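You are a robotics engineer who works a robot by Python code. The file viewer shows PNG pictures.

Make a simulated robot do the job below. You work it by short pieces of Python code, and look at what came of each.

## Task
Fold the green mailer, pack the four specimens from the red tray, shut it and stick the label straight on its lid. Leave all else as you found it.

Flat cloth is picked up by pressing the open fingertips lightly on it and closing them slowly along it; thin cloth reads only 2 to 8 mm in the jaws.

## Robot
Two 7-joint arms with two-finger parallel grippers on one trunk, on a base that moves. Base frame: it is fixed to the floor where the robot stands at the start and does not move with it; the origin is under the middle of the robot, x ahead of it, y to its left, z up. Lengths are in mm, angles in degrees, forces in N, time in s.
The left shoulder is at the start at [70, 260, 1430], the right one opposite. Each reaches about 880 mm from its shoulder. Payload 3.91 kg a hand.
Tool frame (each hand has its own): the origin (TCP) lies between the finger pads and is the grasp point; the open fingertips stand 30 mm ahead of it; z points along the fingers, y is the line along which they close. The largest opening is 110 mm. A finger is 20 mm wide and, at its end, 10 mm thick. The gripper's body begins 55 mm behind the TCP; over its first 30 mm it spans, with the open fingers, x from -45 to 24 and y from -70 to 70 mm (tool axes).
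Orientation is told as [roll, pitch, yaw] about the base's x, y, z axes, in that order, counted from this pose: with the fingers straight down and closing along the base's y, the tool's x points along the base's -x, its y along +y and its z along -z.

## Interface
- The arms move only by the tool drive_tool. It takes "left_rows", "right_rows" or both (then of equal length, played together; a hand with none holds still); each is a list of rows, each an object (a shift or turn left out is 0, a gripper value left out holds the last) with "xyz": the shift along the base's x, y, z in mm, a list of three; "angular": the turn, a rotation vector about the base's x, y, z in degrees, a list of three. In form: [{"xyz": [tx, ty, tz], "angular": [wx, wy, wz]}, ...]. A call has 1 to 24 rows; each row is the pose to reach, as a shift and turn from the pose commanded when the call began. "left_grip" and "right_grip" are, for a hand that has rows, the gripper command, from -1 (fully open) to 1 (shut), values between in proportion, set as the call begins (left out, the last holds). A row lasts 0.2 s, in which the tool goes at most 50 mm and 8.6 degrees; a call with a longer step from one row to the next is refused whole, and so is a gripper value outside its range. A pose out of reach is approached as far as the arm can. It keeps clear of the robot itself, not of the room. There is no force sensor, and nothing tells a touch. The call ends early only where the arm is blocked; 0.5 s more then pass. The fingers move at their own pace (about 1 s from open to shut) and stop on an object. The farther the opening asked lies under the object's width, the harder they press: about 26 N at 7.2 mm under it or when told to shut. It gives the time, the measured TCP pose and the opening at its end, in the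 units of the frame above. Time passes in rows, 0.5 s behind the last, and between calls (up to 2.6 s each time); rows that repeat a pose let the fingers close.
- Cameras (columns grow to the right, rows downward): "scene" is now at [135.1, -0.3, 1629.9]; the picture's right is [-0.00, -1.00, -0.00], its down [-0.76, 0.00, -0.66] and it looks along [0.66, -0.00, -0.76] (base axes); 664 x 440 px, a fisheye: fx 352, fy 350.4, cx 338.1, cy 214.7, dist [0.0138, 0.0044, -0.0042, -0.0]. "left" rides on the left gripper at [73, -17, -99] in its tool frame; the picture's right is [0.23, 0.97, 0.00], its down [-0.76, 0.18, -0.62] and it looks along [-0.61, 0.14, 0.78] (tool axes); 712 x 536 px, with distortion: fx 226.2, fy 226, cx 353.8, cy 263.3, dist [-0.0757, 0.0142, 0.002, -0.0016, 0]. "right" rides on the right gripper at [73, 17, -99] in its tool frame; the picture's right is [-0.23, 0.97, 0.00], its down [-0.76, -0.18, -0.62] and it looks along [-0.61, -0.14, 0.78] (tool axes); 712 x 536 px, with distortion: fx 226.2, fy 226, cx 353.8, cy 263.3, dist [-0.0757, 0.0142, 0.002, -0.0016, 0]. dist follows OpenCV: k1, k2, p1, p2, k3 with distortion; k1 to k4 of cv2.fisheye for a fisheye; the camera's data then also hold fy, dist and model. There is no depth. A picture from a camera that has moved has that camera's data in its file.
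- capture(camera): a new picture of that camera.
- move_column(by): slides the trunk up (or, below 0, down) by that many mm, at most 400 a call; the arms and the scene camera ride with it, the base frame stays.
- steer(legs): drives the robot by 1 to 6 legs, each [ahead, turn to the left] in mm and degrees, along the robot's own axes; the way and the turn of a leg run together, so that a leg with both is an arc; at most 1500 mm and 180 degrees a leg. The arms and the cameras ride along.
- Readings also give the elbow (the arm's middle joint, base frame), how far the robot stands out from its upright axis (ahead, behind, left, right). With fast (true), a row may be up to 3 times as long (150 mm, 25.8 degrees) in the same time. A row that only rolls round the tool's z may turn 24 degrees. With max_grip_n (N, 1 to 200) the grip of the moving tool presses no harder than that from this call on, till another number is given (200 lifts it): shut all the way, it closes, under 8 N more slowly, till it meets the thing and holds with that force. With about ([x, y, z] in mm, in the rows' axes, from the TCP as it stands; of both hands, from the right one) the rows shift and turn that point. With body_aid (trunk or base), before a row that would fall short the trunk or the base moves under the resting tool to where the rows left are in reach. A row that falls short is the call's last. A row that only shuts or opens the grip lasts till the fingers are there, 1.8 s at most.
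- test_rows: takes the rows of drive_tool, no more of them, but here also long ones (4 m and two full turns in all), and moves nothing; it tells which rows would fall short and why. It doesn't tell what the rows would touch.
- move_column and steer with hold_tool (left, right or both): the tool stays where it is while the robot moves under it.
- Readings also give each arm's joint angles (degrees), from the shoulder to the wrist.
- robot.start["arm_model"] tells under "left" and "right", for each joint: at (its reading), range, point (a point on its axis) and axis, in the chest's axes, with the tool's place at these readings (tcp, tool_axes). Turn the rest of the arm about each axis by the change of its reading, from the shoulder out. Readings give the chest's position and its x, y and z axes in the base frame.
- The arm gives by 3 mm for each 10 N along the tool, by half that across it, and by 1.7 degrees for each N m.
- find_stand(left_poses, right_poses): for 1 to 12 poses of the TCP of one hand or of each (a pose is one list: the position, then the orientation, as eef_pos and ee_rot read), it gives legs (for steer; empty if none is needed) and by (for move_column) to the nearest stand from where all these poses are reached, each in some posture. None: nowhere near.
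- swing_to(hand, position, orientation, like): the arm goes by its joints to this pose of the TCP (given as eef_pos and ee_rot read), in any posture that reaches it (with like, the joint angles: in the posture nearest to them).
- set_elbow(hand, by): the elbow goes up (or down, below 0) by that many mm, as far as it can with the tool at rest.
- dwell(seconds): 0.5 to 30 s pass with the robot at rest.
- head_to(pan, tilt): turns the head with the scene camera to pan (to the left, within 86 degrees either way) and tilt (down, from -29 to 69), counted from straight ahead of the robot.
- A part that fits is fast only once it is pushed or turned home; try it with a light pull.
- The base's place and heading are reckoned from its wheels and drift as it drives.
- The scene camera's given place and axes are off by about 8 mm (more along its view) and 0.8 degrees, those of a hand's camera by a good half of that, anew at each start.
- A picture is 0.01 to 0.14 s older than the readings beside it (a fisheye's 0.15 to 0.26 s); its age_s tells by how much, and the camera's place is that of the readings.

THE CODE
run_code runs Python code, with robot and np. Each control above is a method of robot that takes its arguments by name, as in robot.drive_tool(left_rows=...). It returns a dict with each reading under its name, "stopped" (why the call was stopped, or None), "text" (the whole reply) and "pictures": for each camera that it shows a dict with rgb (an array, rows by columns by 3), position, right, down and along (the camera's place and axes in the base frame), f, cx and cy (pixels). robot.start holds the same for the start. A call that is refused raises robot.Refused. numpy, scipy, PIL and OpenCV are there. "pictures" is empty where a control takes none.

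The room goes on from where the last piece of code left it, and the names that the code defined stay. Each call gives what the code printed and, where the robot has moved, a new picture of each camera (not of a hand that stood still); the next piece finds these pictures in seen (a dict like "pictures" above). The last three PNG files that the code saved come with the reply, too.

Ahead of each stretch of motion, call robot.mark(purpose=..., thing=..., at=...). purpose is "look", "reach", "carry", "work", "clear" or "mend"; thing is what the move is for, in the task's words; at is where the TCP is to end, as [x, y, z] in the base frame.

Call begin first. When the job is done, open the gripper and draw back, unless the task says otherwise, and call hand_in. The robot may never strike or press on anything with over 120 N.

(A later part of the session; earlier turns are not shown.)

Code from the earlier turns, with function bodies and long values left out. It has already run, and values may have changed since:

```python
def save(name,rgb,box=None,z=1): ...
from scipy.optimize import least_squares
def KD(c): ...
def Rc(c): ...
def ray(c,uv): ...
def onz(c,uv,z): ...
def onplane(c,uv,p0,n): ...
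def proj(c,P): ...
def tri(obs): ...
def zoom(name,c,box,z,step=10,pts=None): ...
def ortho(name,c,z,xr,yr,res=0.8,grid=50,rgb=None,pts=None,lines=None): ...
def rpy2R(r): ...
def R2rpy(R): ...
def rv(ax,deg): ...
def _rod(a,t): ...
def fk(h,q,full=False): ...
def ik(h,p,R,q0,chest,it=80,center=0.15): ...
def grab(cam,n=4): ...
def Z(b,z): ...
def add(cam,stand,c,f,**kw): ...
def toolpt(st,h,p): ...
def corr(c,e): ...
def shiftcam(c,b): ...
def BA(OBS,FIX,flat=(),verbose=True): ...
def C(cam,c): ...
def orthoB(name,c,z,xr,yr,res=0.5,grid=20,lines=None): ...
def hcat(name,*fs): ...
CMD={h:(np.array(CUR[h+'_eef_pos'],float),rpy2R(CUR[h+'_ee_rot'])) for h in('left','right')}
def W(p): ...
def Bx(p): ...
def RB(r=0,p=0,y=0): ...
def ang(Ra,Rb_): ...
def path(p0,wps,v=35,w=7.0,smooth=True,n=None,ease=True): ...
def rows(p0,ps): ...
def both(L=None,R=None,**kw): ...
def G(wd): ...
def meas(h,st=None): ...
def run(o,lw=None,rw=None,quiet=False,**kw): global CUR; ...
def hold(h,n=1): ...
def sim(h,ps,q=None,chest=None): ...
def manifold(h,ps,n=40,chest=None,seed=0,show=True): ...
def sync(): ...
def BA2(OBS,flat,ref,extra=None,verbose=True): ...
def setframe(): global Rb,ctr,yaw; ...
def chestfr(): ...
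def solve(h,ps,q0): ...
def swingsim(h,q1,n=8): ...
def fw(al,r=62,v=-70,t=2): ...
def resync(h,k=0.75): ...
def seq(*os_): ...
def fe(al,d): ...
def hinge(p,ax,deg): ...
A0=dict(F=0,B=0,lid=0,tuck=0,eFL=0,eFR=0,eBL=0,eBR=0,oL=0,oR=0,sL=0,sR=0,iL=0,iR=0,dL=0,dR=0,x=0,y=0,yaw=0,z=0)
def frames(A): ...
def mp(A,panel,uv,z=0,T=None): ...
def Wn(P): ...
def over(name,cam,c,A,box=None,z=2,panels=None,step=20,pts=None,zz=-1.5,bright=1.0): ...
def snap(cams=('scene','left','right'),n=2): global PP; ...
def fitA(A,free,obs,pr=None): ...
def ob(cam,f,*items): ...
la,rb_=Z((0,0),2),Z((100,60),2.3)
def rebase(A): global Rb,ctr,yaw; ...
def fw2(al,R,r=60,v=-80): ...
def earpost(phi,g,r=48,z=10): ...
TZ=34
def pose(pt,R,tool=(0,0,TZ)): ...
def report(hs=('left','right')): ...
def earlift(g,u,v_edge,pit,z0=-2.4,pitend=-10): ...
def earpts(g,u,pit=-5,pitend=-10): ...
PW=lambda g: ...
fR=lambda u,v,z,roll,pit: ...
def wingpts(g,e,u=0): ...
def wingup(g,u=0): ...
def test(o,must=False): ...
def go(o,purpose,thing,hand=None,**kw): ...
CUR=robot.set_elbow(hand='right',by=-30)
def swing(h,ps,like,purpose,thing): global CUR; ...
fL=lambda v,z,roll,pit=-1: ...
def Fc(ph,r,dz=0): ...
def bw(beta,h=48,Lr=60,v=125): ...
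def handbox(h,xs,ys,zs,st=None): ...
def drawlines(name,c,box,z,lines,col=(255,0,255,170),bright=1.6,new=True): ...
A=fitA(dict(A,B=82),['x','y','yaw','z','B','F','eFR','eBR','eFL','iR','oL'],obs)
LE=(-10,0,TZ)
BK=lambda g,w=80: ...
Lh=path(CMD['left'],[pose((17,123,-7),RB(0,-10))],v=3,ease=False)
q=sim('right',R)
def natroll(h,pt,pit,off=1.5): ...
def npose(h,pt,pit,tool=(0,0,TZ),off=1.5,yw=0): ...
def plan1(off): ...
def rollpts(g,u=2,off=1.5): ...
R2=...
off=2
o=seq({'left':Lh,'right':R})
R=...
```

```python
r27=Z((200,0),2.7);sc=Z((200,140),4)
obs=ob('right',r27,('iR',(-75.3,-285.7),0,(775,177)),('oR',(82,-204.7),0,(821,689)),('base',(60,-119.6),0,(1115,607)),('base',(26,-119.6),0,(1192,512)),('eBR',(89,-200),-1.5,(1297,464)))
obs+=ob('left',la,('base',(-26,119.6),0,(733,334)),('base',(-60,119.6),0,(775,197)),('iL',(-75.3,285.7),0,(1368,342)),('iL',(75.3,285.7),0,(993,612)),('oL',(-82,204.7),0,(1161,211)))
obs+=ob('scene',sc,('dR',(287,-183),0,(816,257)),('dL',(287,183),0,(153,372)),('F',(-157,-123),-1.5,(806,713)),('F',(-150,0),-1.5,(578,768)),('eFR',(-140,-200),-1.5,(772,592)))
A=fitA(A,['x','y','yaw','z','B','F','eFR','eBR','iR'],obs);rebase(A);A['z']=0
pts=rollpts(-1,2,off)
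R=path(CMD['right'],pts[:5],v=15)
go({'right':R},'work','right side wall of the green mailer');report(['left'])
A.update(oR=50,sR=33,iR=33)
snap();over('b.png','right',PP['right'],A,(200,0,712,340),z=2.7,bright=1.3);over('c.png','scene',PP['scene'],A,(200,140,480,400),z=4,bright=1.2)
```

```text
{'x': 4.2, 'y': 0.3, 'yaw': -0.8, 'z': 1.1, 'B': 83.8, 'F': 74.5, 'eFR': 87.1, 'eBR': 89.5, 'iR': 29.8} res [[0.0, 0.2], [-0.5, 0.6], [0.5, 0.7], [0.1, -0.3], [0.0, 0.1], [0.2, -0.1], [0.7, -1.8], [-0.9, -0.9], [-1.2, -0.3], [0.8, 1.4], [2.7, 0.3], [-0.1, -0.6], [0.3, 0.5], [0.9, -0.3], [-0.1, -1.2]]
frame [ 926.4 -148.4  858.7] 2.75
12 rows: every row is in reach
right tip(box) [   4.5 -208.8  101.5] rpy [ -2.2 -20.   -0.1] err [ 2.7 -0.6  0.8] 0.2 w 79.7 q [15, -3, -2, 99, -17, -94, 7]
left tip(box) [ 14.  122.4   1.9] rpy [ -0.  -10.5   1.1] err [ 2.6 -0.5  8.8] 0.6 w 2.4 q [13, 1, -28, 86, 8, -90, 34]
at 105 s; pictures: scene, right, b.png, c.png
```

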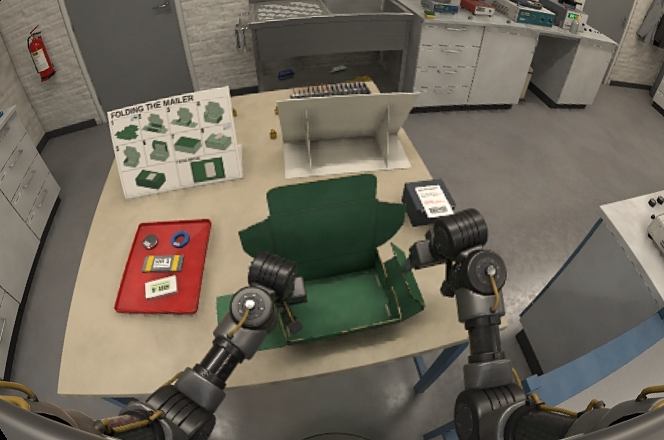

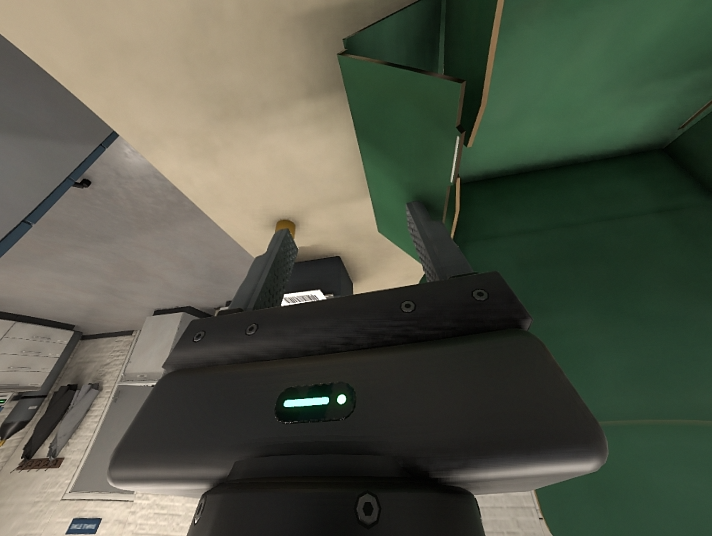

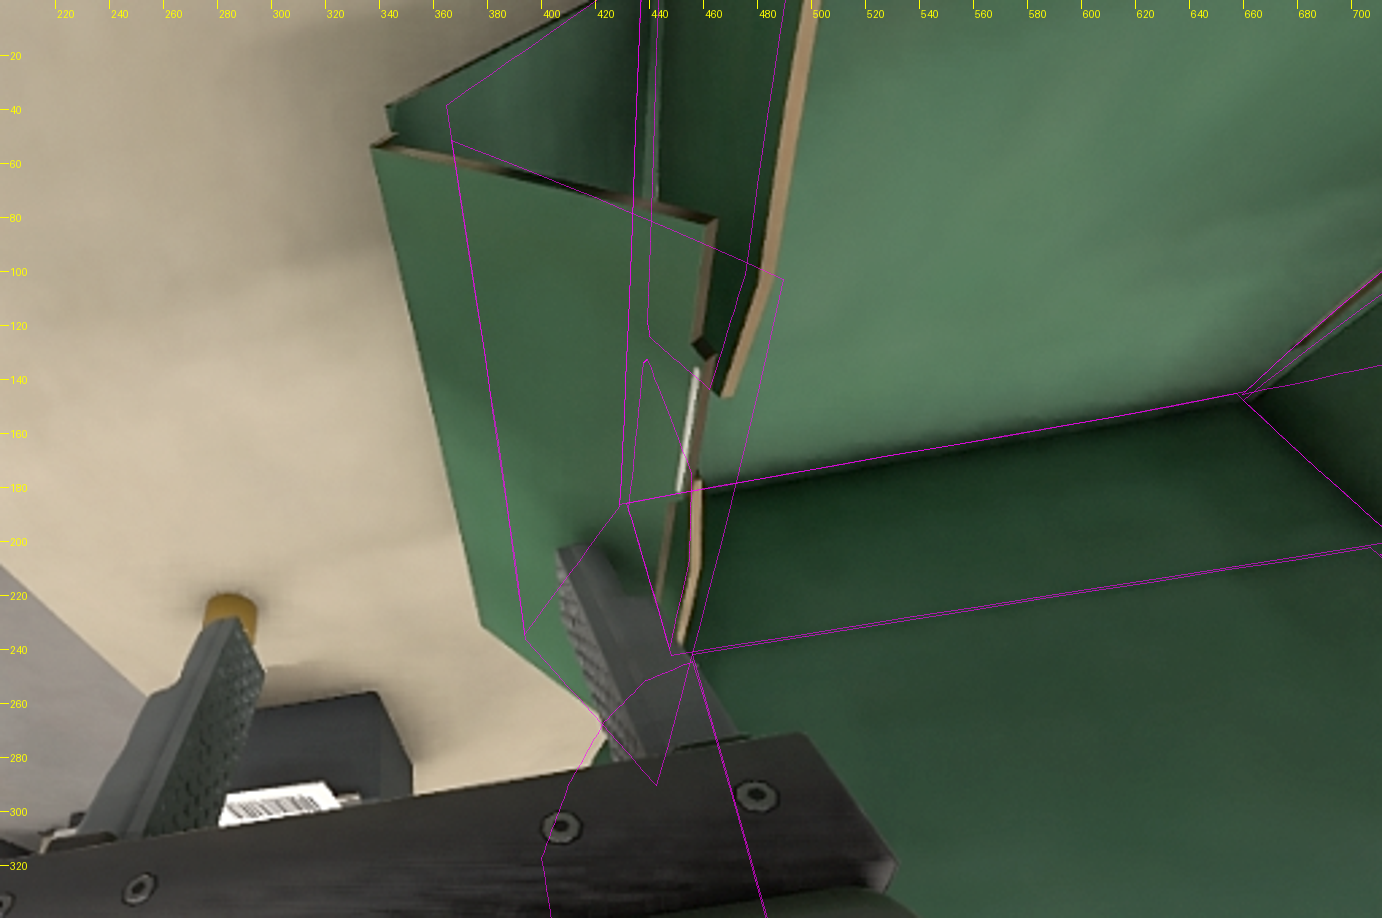

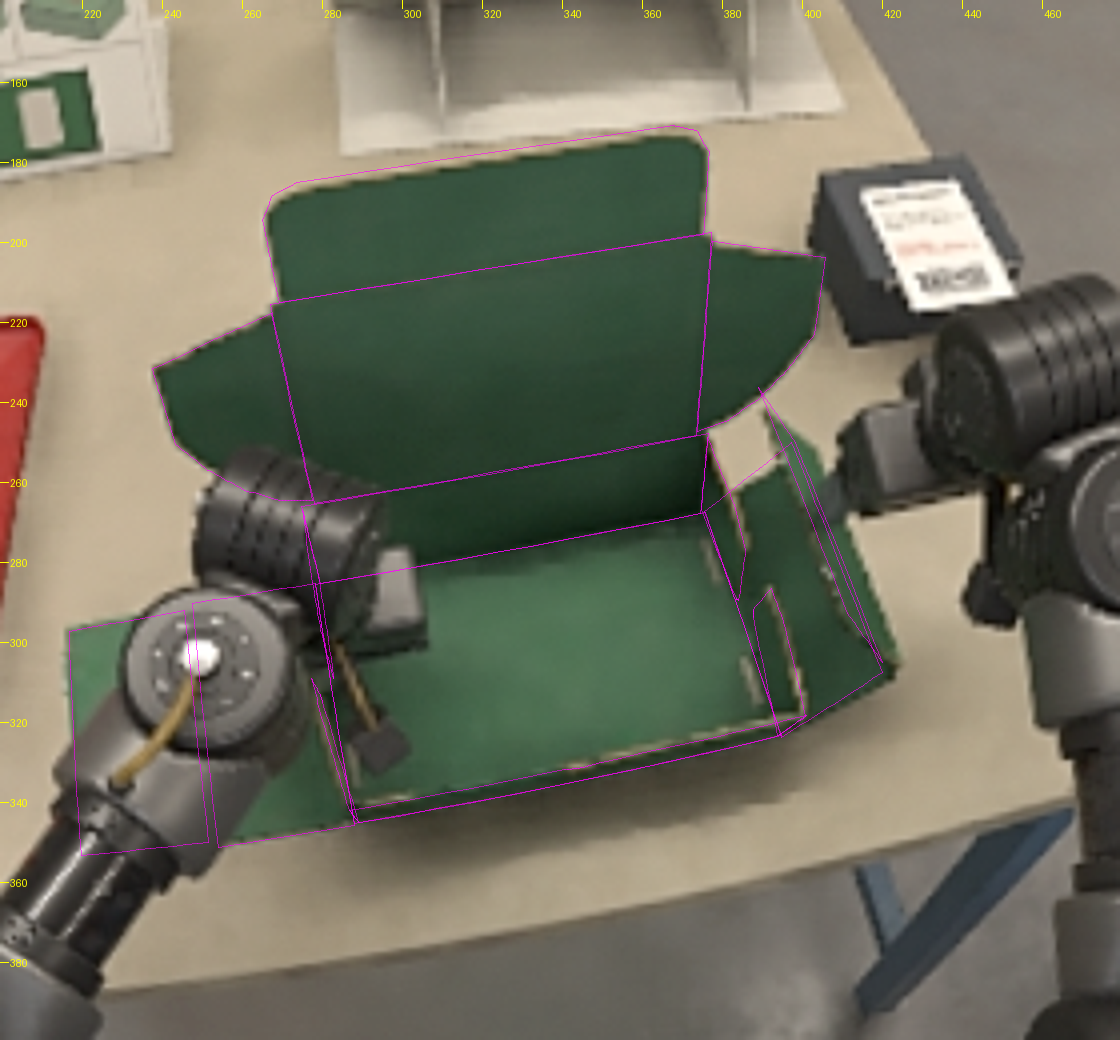

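```python
def fitwing(A,obs,S_='R',extra=()):
    a=dict(A0);a.update(A);free=['o'+S_,'b']+list(extra)
    def mk(x):
        b=dict(a);b.update({k:v for k,v in zip(free,x) if k!='b'});b['s'+S_]=b['i'+S_]=x[1]/2;return b
    def res(x):
        b=mk(x);T=frames(b);return np.concatenate([proj(C(cam,pic),Wn(mp(b,pn,uv,z,T)))[0]-np.array(px) for cam,pic,pn,uv,z,px in obs])
    so=least_squares(res,[a['o'+S_],a['s'+S_]+a['i'+S_]]+[a[k] for k in extra],loss='soft_l1');print(dict(zip(free,so.x.round(1))),res(so.x).reshape(-1,2).round(1).tolist());return mk(so.x)
obs=ob('right',r27,('iR',(-75.3,-285.7),-3,(705,226)),('iR',(-78,-210),-3,(371,147)),('oR',(-82,-204.7),-3,(386,105)),('iR',(78,-210),-3,(482,626)),('eFR',(-140,-200),-1.5,(728,397)),('eFR',(-152,-175),-1.5,(766,283)),('base',(83,123.5),0,(1245,396)))
A=fitwing(A,obs,'R',['y','x'])
p,R_=meas('right');q=np.linalg.inv(frames(A)['iR'])@np.r_[Bx(p+R_@BK(-1)),1];print('contact r',-q[1]-210,'off',q[2])
```

```text
{'oR': np.float64(33.1), 'b': np.float64(92.4), 'y': np.float64(4.3), 'x': np.float64(2.2)} [[-0.3, -0.5], [5.9, -0.2], [-0.3, 2.2], [2.8, -3.9], [-0.3, -1.1], [-0.1, -0.5], [-0.8, 2.5]]
contact r 60.20432932913002 off -9.542203682825104
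at 105 s; pictures: none, as the robot has not moved
```

```python
A.update(x=0,y=0)
def raisepts(g,u=2,off=2):
    f=lambda v,z,roll,pit:pose((u,g*v,z),RB(g*roll,pit),BK(g,110))
    return [f(252,3,3,-6),f(230,14,3,-7),f(210,26,3,-9),f(196,42,3,-11),f(177,56,2,-13),f(157,60,1,-14),f(131,60,0,-15)+(11,)]
f=lambda v,z,roll,pit:pose((2,-v,z),RB(-roll,pit),BK(-1,110))
R=path(CMD['right'],[f(205,88,2,-17),f(255,60,3,-12),f(268,15,3,-7),f(262,3,3,-6)+(12,)],v=30)
go({'right':R},'mend','right side wall of the green mailer',rw=110)
A.update(oR=12,sR=23,iR=23)
snap(('right',));over('b.png','right',PP['right'],A,(200,0,712,340),z=2.7,bright=1.3)
```

```text
8 rows: every row is in reach
right tip(box) [   5.1 -326.5    4.4] rpy [-3.2 -6.3 -0.1] err [ 3.2 -0.4 -1. ] 0.4 w 109.7 q [26, 5, 5, 67, -21, -86, 2]
at 107 s; pictures: scene, right, b.png
```

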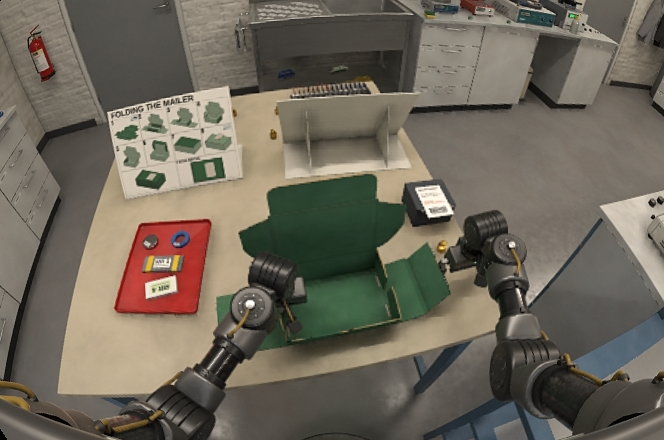

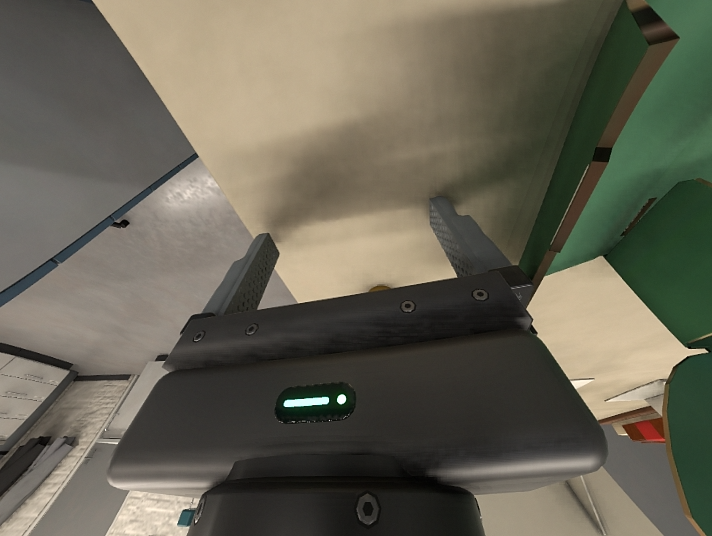

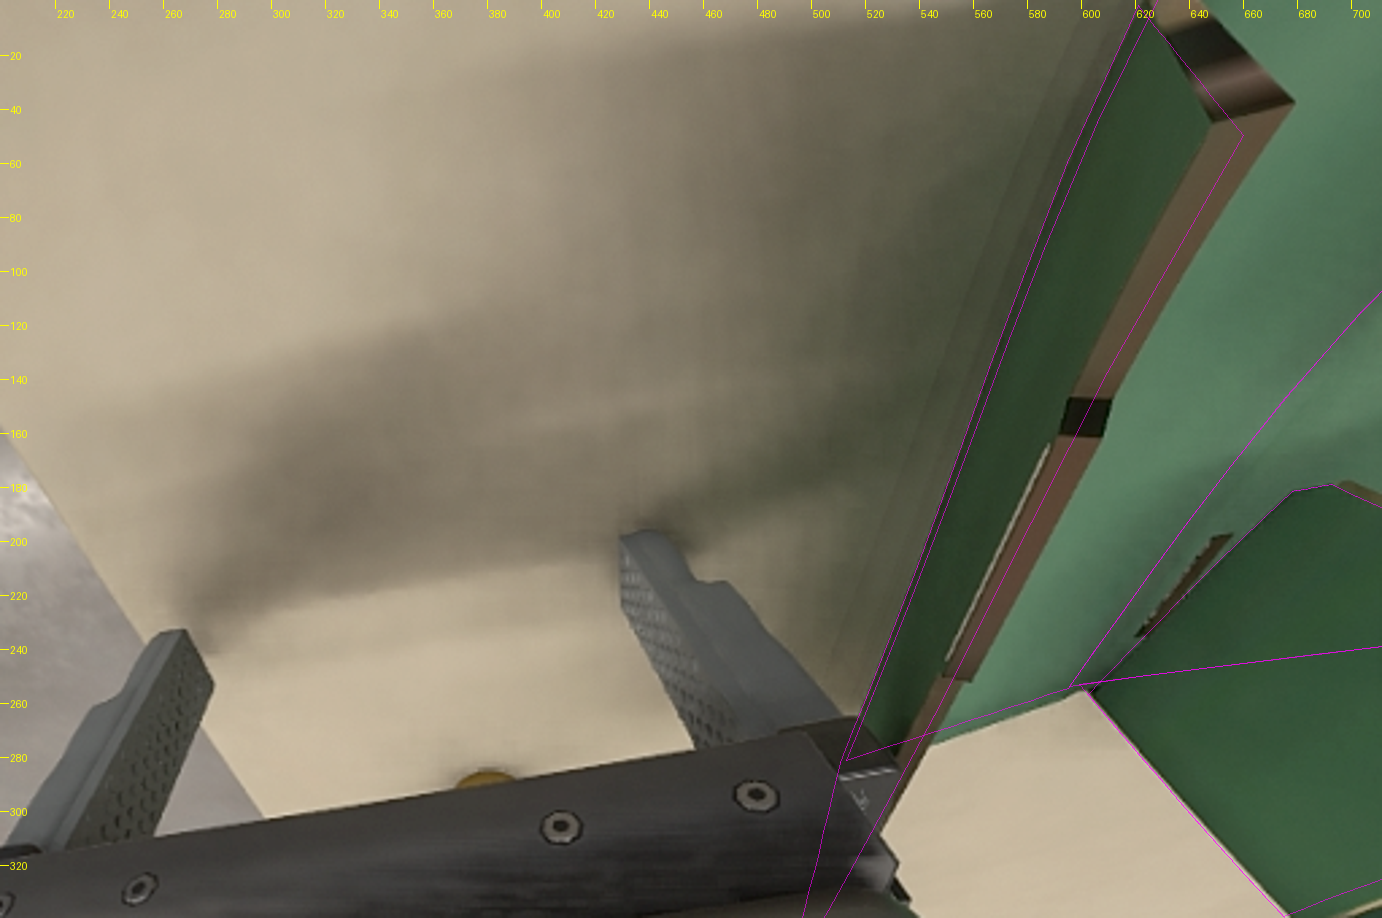

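```python
R=path(CMD['right'],raisepts(-1),v=14)
go({'right':R},'work','right side wall of the green mailer');report(['left'])
A.update(oR=88,sR=25,iR=25)
snap();over('b.png','right',PP['right'],A,(200,0,712,340),z=2.7,bright=1.3);over('c.png','scene',PP['scene'],A,(200,140,480,400),z=4,bright=1.2)
```

```text
12 rows: every row is in reach
right tip(box) [   2.4 -193.4   61.2] rpy [  0.4 -15.1  -0.2] err [0.1 1.4 2.1] 0.4 w 109.7 q [16, -4, -1, 90, -19, -92, 8]
left tip(box) [ 14.  122.3   1.9] rpy [ -0.  -10.5   1.1] err [ 2.6 -0.6  8.8] 0.6 w 2.4 q [13, 1, -28, 86, 8, -90, 34]
at 110 s; pictures: scene, right, b.png, c.png
```

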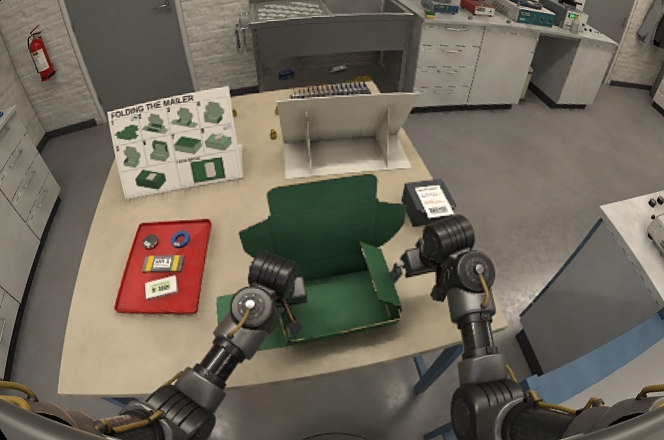

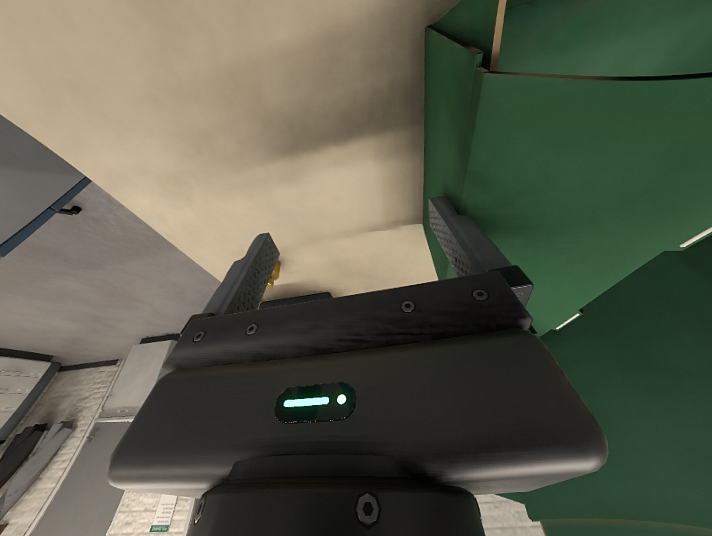

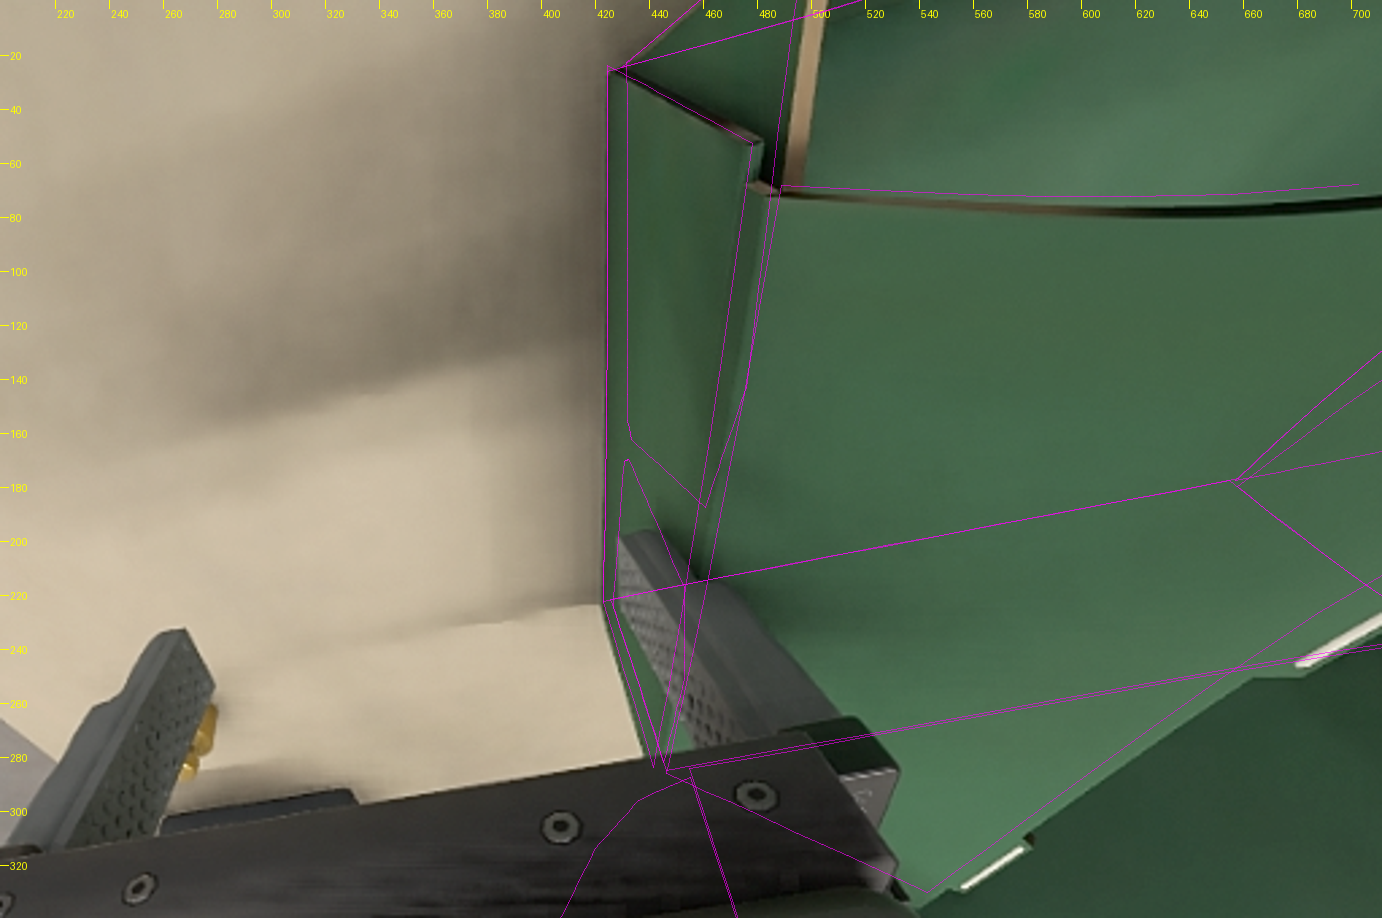

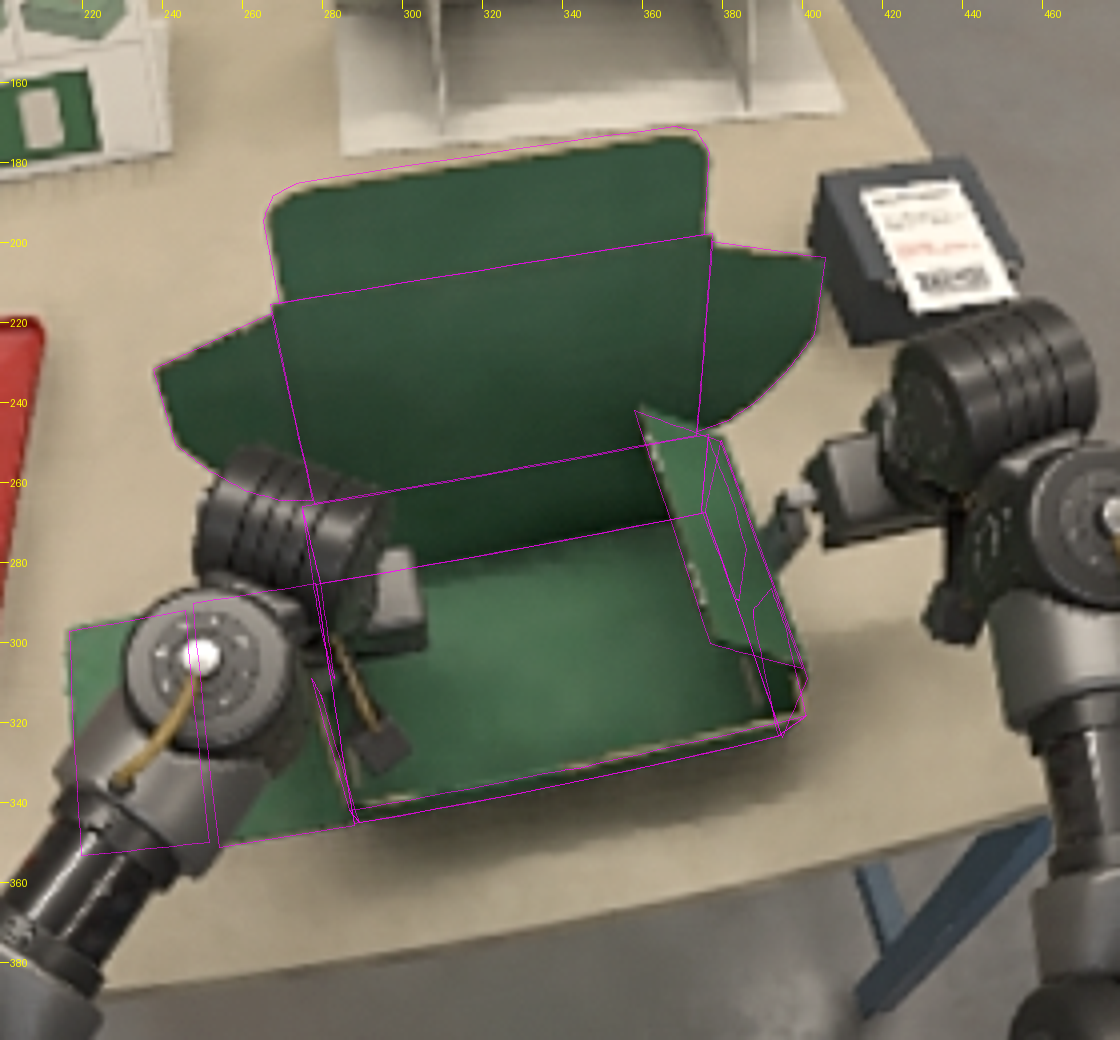

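```python
def RG(g,pit,gam,roll=0): return RB(g*roll,pit)@rv((0,0,1),-g*gam)
def tipc(g,w): return (0,-g*(w/2+5),TZ)      # inner finger's tip centre
def corners(ps,g,w,inner=True):
    sg=-g if inner else g
    return np.array([Bx(ps[0]+ps[1]@[a,sg*(w/2+b),TZ]) for a in(10,-10) for b in(0,10)])
def toppts(g,w=60):
    f=lambda u,v,z,pit,gam:pose((u,g*v,z),RG(g,pit,gam),tipc(g,w))
    return [f(6,138,72,-19,10),f(12,137,87,-24,25),f(18,121,96,-28,38),f(22,98,95,-30,45)]
pts=toppts(-1)
for p in pts:print(corners(p,-1,60)[[0,1]].tolist(),corners(p,-1,60,False)[0])
R=[CMD['right']]+path(CMD['right'],pts,v=11,w=6,ease=False);test({'right':R});sim('right',R)
```

```text
[[-4.1324781266878885, -141.1875569883917, 68.51110798992771], [-2.4906023506574058, -131.3394794582696, 69.0764511572065]] [ -14.  -200.3   65.1]
[[1.7900614126153107, -137.3053563177762, 82.45424246565788], [5.650871345915582, -128.24227844740972, 84.17318579648723]] [ -21.4 -191.7   72.1]
[[8.3242939312861, -118.78343901477695, 90.85533582528056], [13.760262107833777, -110.90333147870973, 93.74569137496256]] [ -24.3 -166.1   73.5]
[[12.814413464563124, -94.46446609406725, 89.6966991411009], [18.938137821521014, -87.39339828220177, 93.23223304703366]] [ -23.9 -136.9   68.5]
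11 rows: every row is in reach
right end q [  9.   1. -24. 101.   7. -80.  49.] min margin 19 max err 0.0
at 110 s; pictures: scene
```

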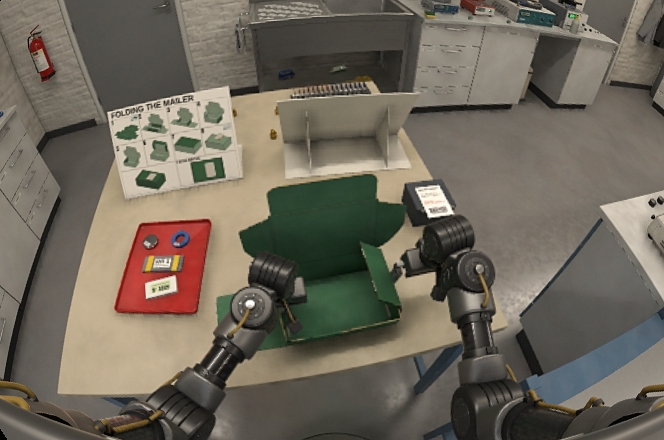

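```python
def toppts(g,w=60):
    f=lambda u,v,z,pit,gam:pose((u,g*v,z),RG(g,pit,gam),tipc(g,w))
    return [f(6,138,72,-20,13),f(12,137,87,-27,31),f(19,122,93,-31,45),f(22,98,93,-31,45)]
R=[CMD['right']]+path(CMD['right'],toppts(-1),v=10,w=6.5,ease=False)
go({'right':R},'work','right side wall of the green mailer',rw=60);report(['left'])
A.update(oR=84,sR=43,iR=43)
snap();over('b.png','right',PP['right'],A,(100,0,712,340),z=2.3,bright=1.3);over('c.png','scene',PP['scene'],A,(280,200,440,360),z=6,bright=1.3)
```

```text
12 rows: every row is in reach
right tip(box) [   2.1 -123.2   80.1] rpy [ 23.1 -21.4 -49.9] err [ 1.2 -0.3 -0.2] 0.4 w 60.1 q [8, 1, -24, 101, 12, -78, 46]
left tip(box) [ 14.2 122.2   1.9] rpy [  0.  -10.6   0.9] err [ 2.7 -0.7  8.8] 0.6 w 2.4 q [13, 1, -28, 86, 8, -90, 33]
at 114 s; pictures: scene, right, b.png, c.png
```

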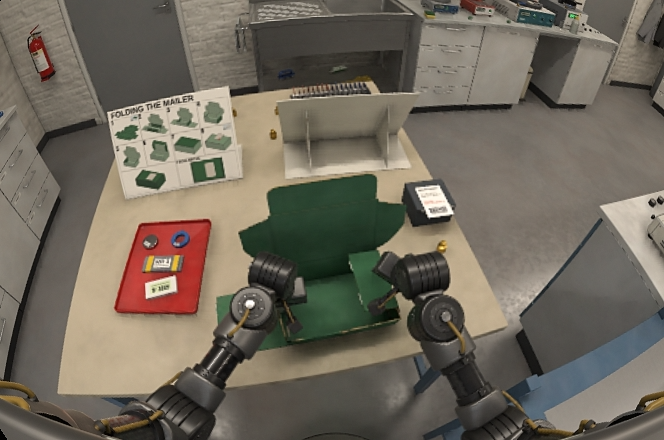

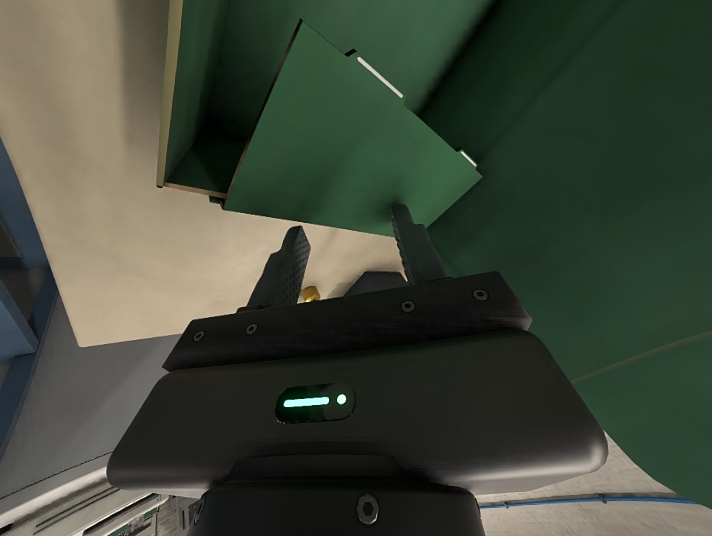

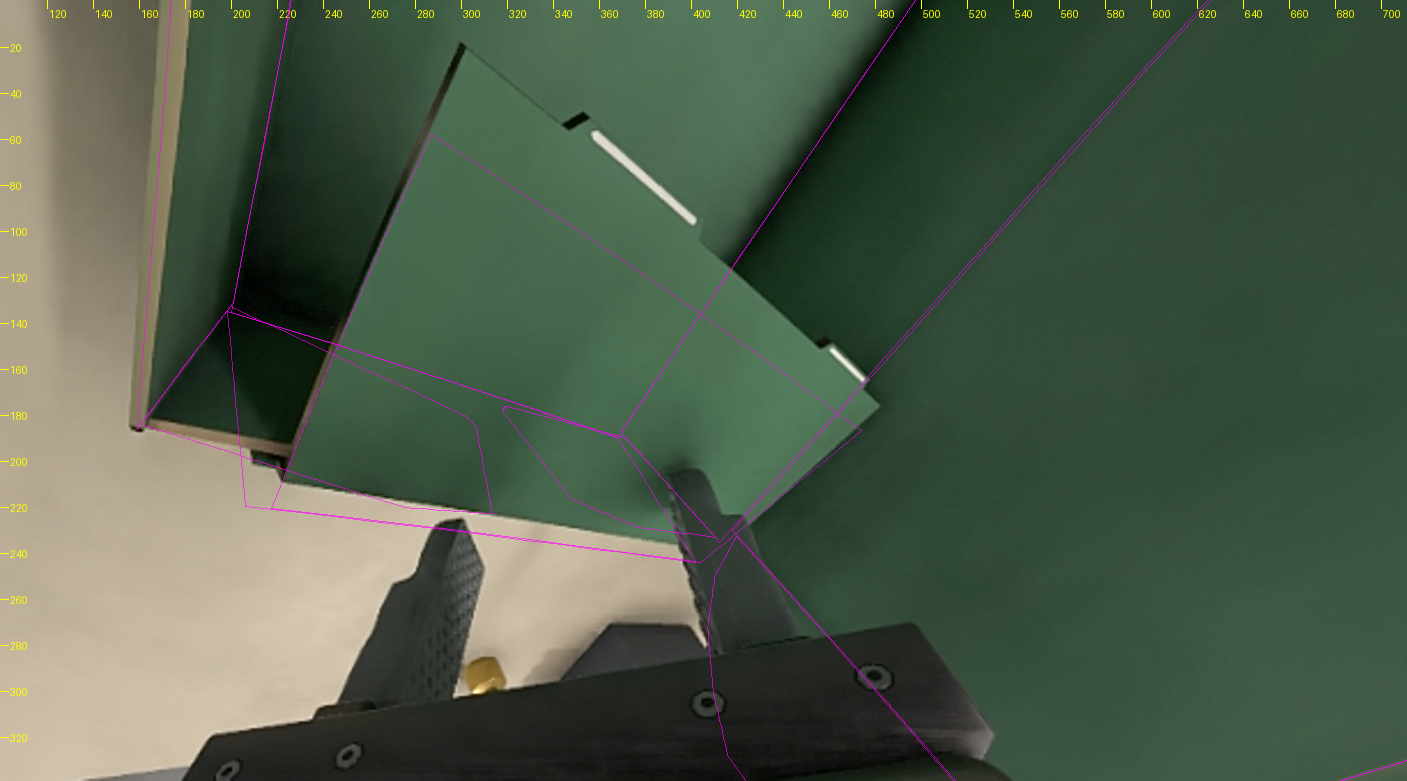

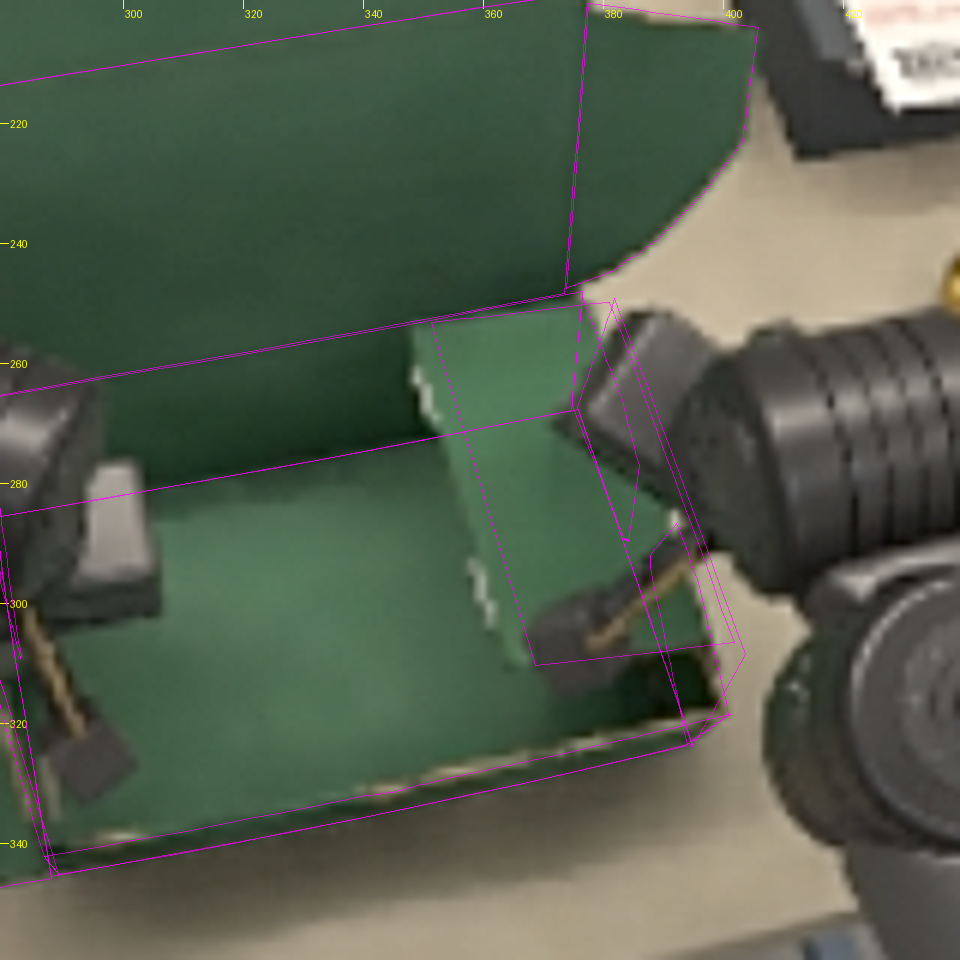

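```python
import inspect
snap()
A2=dict(A);A2.update(oR=90,sR=42,iR=42)
save('a.png',PP['scene']['rgb'],(200,120,600,400),2.5)
save('b.png',(255*(PP['right']['rgb']/255.)**(1/1.4)),None,1.5)
save('c.png',(255*(PP['left']['rgb']/255.)**(1/1.4)),None,1.5)
```

```text
at 114 s; pictures: a.png, b.png, c.png
```

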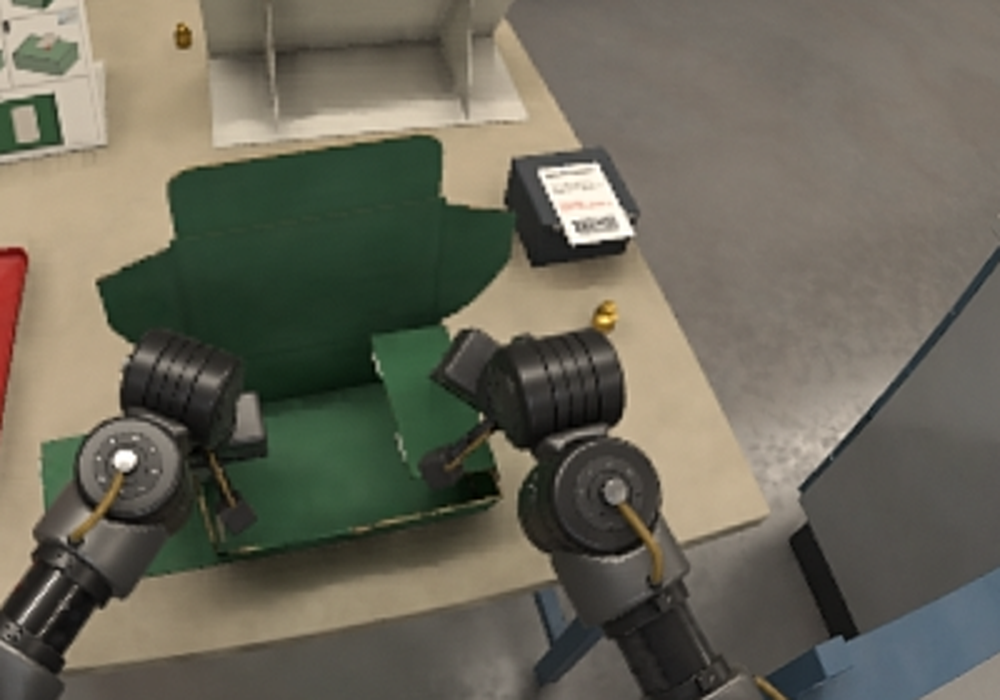

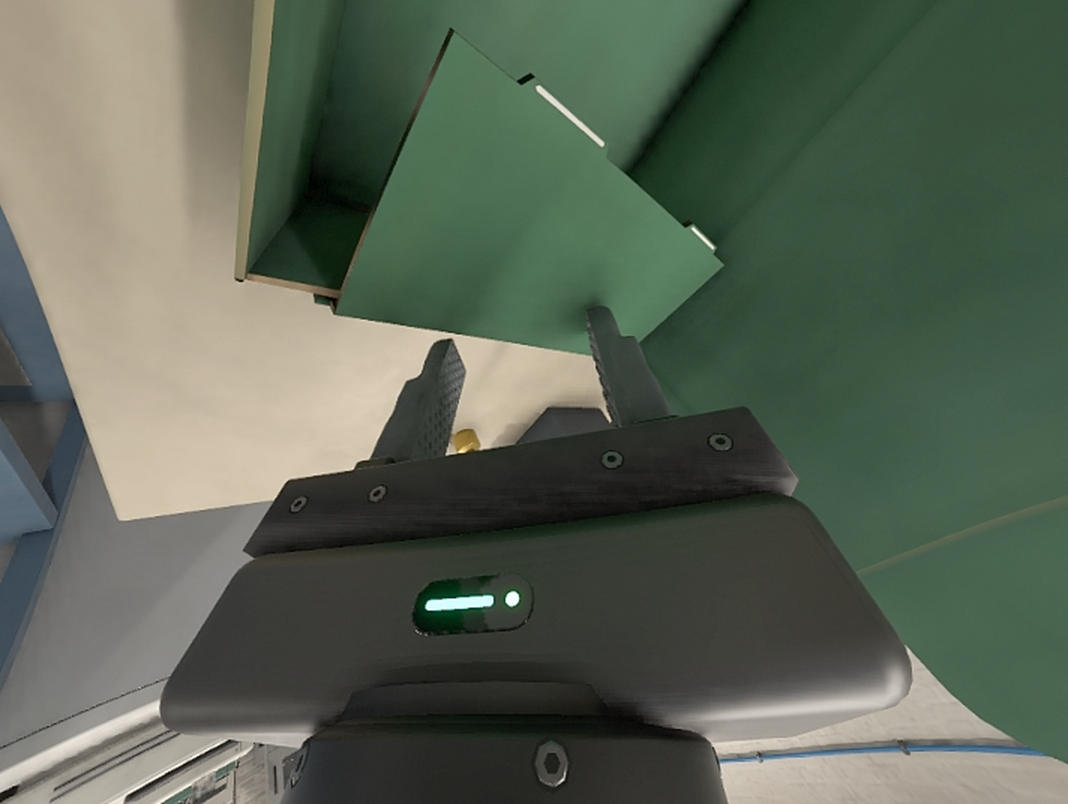

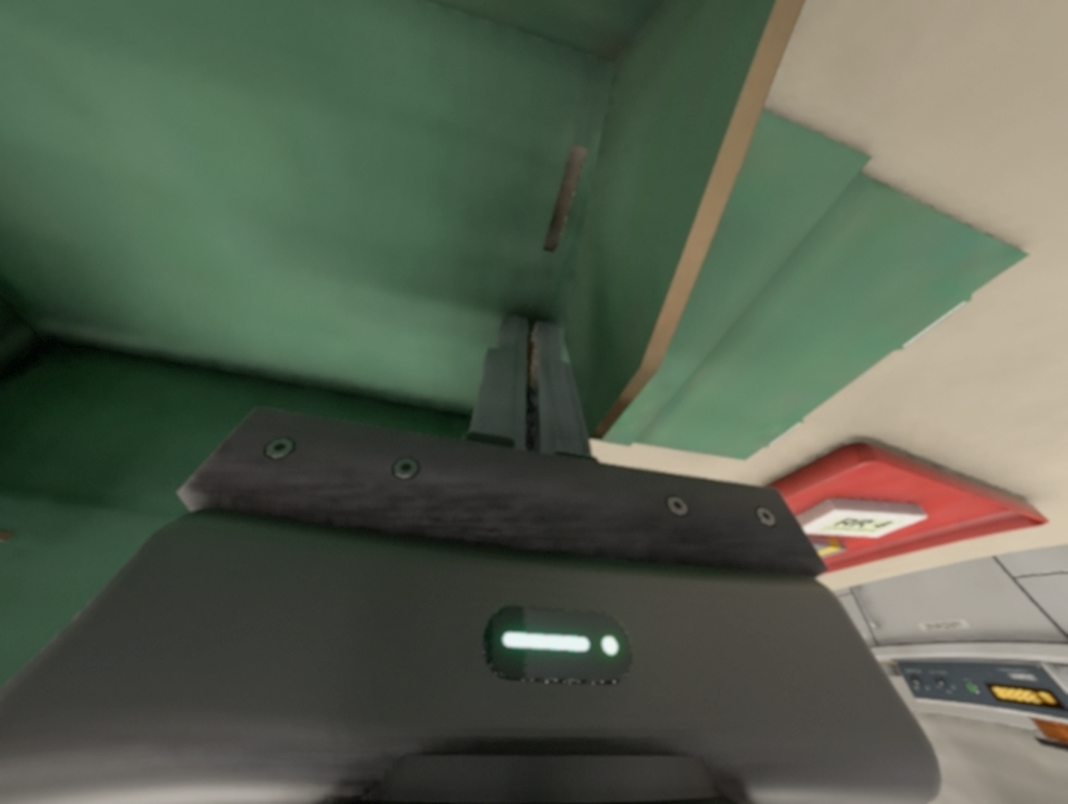

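```python
f=lambda x,y:(x/1.5-.17,y/1.5-.17)
A2=fitwing(A2,ob('right',f,('iR',(-75.3,-285.7),-3,(452,30)),('iR',(75.3,-285.7),-3,(723,264)),('iR',(-78,-210),-3,(337,315))),'R')
print(mp(A2,'iR',[(-75,-285.7),(0,-210)],-3))
def dpt(g,u,v,z,pit,gam,w): return pose((u,g*v,z),RG(g,pit,gam),tipc(g,w))
wp=[dpt(-1,18,86,88,-27,30,54),dpt(-1,12,77,76,-22,12,54),dpt(-1,8,72,58,-18,0,54)]
o=both(R=wp,v=10,w=6)
for p in o['right']: print(corners(p,-1,54,True).round(0).tolist(),corners(p,-1,54,False).round(0).tolist())
test(o)
print(CUR['text'][:1500])
```

```text
{'oR': np.float64(90.7), 'b': np.float64(81.1)} [[-1.6, 0.2], [1.3, -0.1], [-2.6, -2.5]]
[[ -75.   -46.4   93.4]
 [   0.  -121.3   82.5]]
[[11.0, -94.0, 86.0], [16.0, -87.0, 90.0], [23.0, -107.0, 94.0], [29.0, -100.0, 97.0]] [[-21.0, -134.0, 68.0], [-26.0, -141.0, 64.0], [-8.0, -147.0, 75.0], [-14.0, -155.0, 72.0]]
[[10.0, -89.0, 85.0], [15.0, -81.0, 88.0], [24.0, -101.0, 93.0], [29.0, -93.0, 96.0]] [[-19.0, -133.0, 69.0], [-24.0, -141.0, 67.0], [-4.0, -145.0, 77.0], [-10.0, -153.0, 74.0]]
[[8.0, -86.0, 83.0], [13.0, -77.0, 86.0], [24.0, -96.0, 91.0], [28.0, -87.0, 93.0]] [[-16.0, -132.0, 71.0], [-21.0, -141.0, 68.0], [-1.0, -142.0, 78.0], [-6.0, -151.0, 76.0]]
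[[7.0, -83.0, 81.0], [10.0, -74.0, 83.0], [23.0, -92.0, 89.0], [27.0, -83.0, 91.0]] [[-14.0, -132.0, 71.0], [-18.0, -141.0, 69.0], [2.0, -141.0, 79.0], [-2.0, -150.0, 77.0]]
[[5.0, -82.0, 78.0], [8.0, -72.0, 79.0], [22.0, -88.0, 85.0], [25.0, -79.0, 87.0]] [[-12.0, -132.0, 70.0], [-15.0, -142.0, 69.0], [5.0, -139.0, 78.0], [2.0, -149.0, 76.0]]
[[3.0, -80.0, 73.0], [5.0, -71.0, 74.0], [21.0, -85.0, 81.0], [23.0, -75.0, 82.0]] [[-9.0, -133.0, 68.0], [-12.0, -142.0, 67.0], [9.0, -137.0, 76.0], [6.0, -147.0, 75.0]]
[[1.0, -79.0, 68.0], [2.0, -69.0, 69.0], [19.0, -82.0, 75.0], [21.0, -72.0, 76.0]] [[-7.0, -132.0, 65.0], [-8.0, -142.0, 65.0], [12.0, -135.0, 72.0], [11.0, -145.0, 72.0]]
[[-1.0, -78.0, 60.0], [-0.0, -68.0, 60.0], [18.0, -79.0, 66.0], [19.0, -69.0, 66.0]] [[-3.0, -131.0, 59.0], [-4.0, -141.0, 59.0], [16.0, -132.0, 65.0], [15.0, -142.0, 65.0]]
[[-2.0, -77.0, 55.0], [-2.0, -67.0, 55.0], [18.0, -77.0, 61.0], [18.0, -67.0, 61.0]] [[-2.0, -131.0, 55.0], [-2.0, -141.0, 55.0], [18.0, -131.0, 61.0], [18.0, -141.0, 61.0]]
9 rows: every row is in reach
time: 113.7
left_eef_pos: [928.4, -26.1, 894.0]
left_ee_rot: [0.0, -10.6, 3.7]
left_width: 2.4
left_joint angles: [13.2, 0.9, -28.1, 86.4, 8.1, -89.9, 33.4]
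left_elbow: [640.9, 152.8, 1067.8]
right_eef_pos: [916.8, -272.1, 967.9]
right_ee_rot: [23.1, -21.4, -47.1]
right_width: 60.1
right_joint angles: [8.4, 0.7, -24.5, 101.3, 11.9, -78.0, 45.6]
right_elbow: [526.4, -338.5, 1061.9]
right joints allow a turn about the tool's z of: [60.0, -360.0]
trunk travel left (down, up): [-940.0, 0.0]
robot x, y, heading: [420.8, -62.5, -9.7]
stands out: [566.0, 284.0, 326.0, 325.0]
chest position: [414.9, -63.9, 1430.4]
chest axes: [[0.9848, -0.1737, 0.0025], [0.1737, 0.9848, 0.0005], [-0.0026, -0.0001, 1.0]]
head pan, tilt: [-0.1, 49.0]
at 114 s; pictures: scene
```

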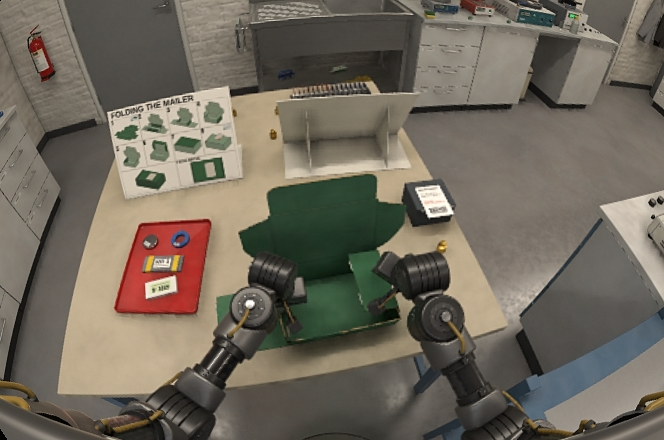

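```python
go(o,'work','right side wall of the mailer',rw=54)
snap()
save('b.png',(255*(PP['right']['rgb']/255.)**(1/1.4)),None,1.5)
```

```text
9 rows: every row is in reach
right tip(box) [  15.5 -107.    82.5] rpy [  1.6 -20.4  -1.2] err [ 6.2 -3.7 24.1] 2.9 w 51.4 q [16, -4, -17, 93, -11, -89, 17]
at 116 s; pictures: scene, right, b.png
```

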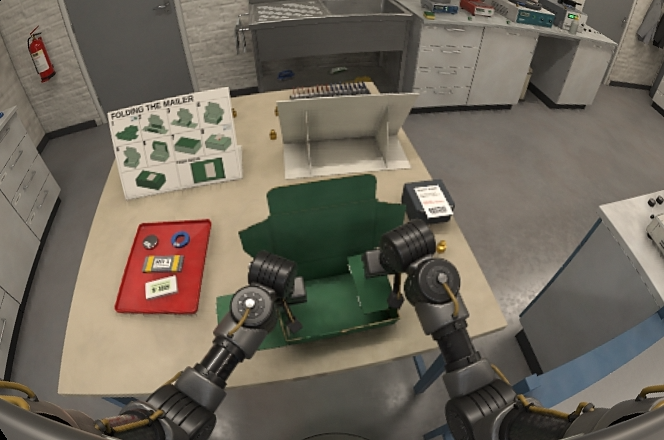

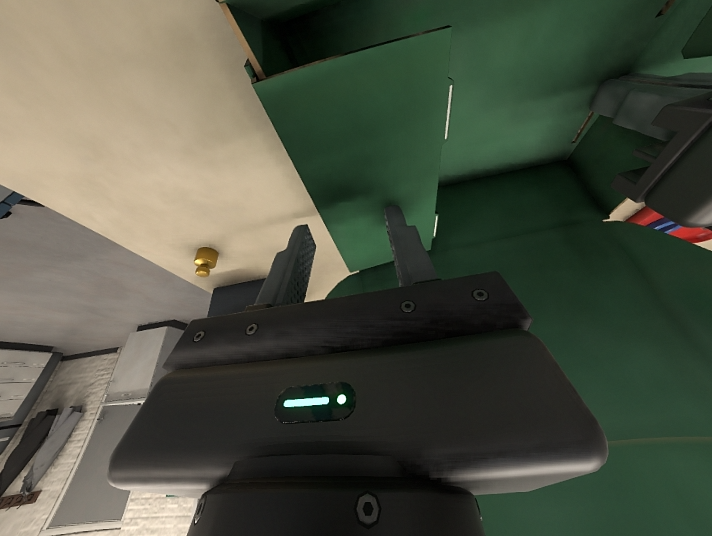

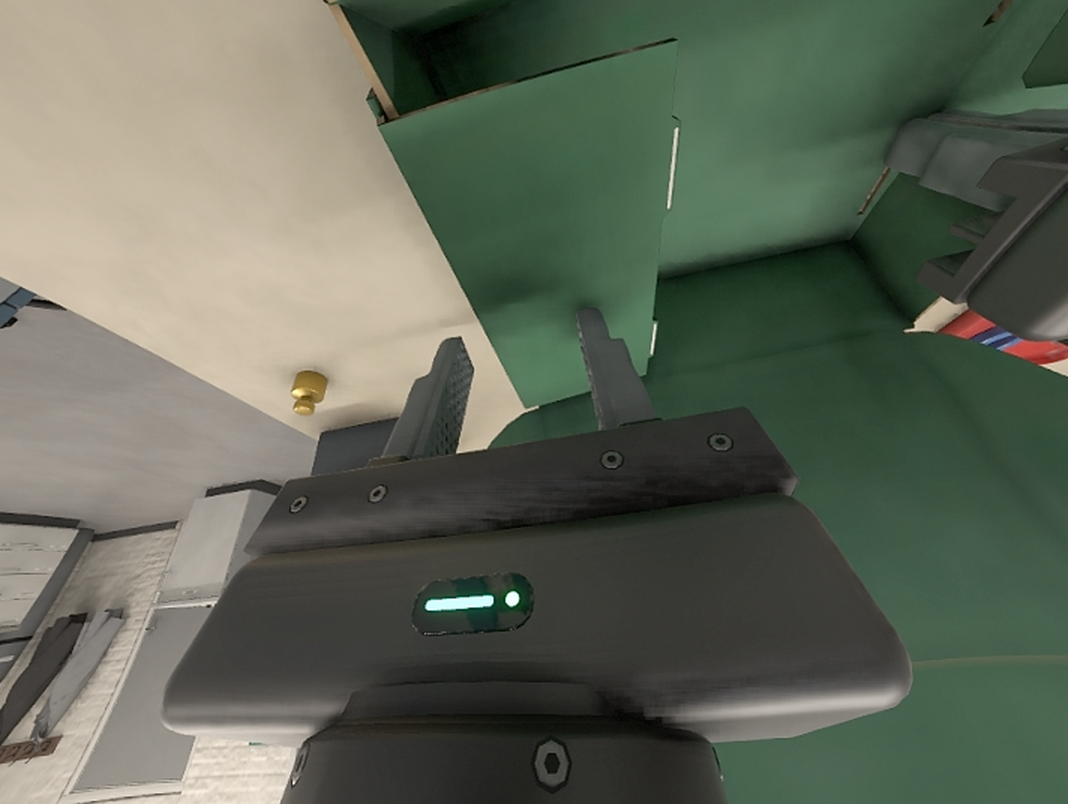

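```python
snap(n=4)
P4=dict(PP);ST4=CUR
A3=dict(A2);A3.update(oR=91,sR=45,iR=45)
over('a.png','right',PP['right'],A3,(180,0,500,300),3.2,bright=1.9)
over('b.png','scene',PP['scene'],A3,(270,210,450,360),6,bright=1.7)
save('c.png',(255*(PP['right']['rgb']/255.)**(1/2.2)),(200,0,380,110),6)
```

```text
at 116 s; pictures: a.png, b.png, c.png
```

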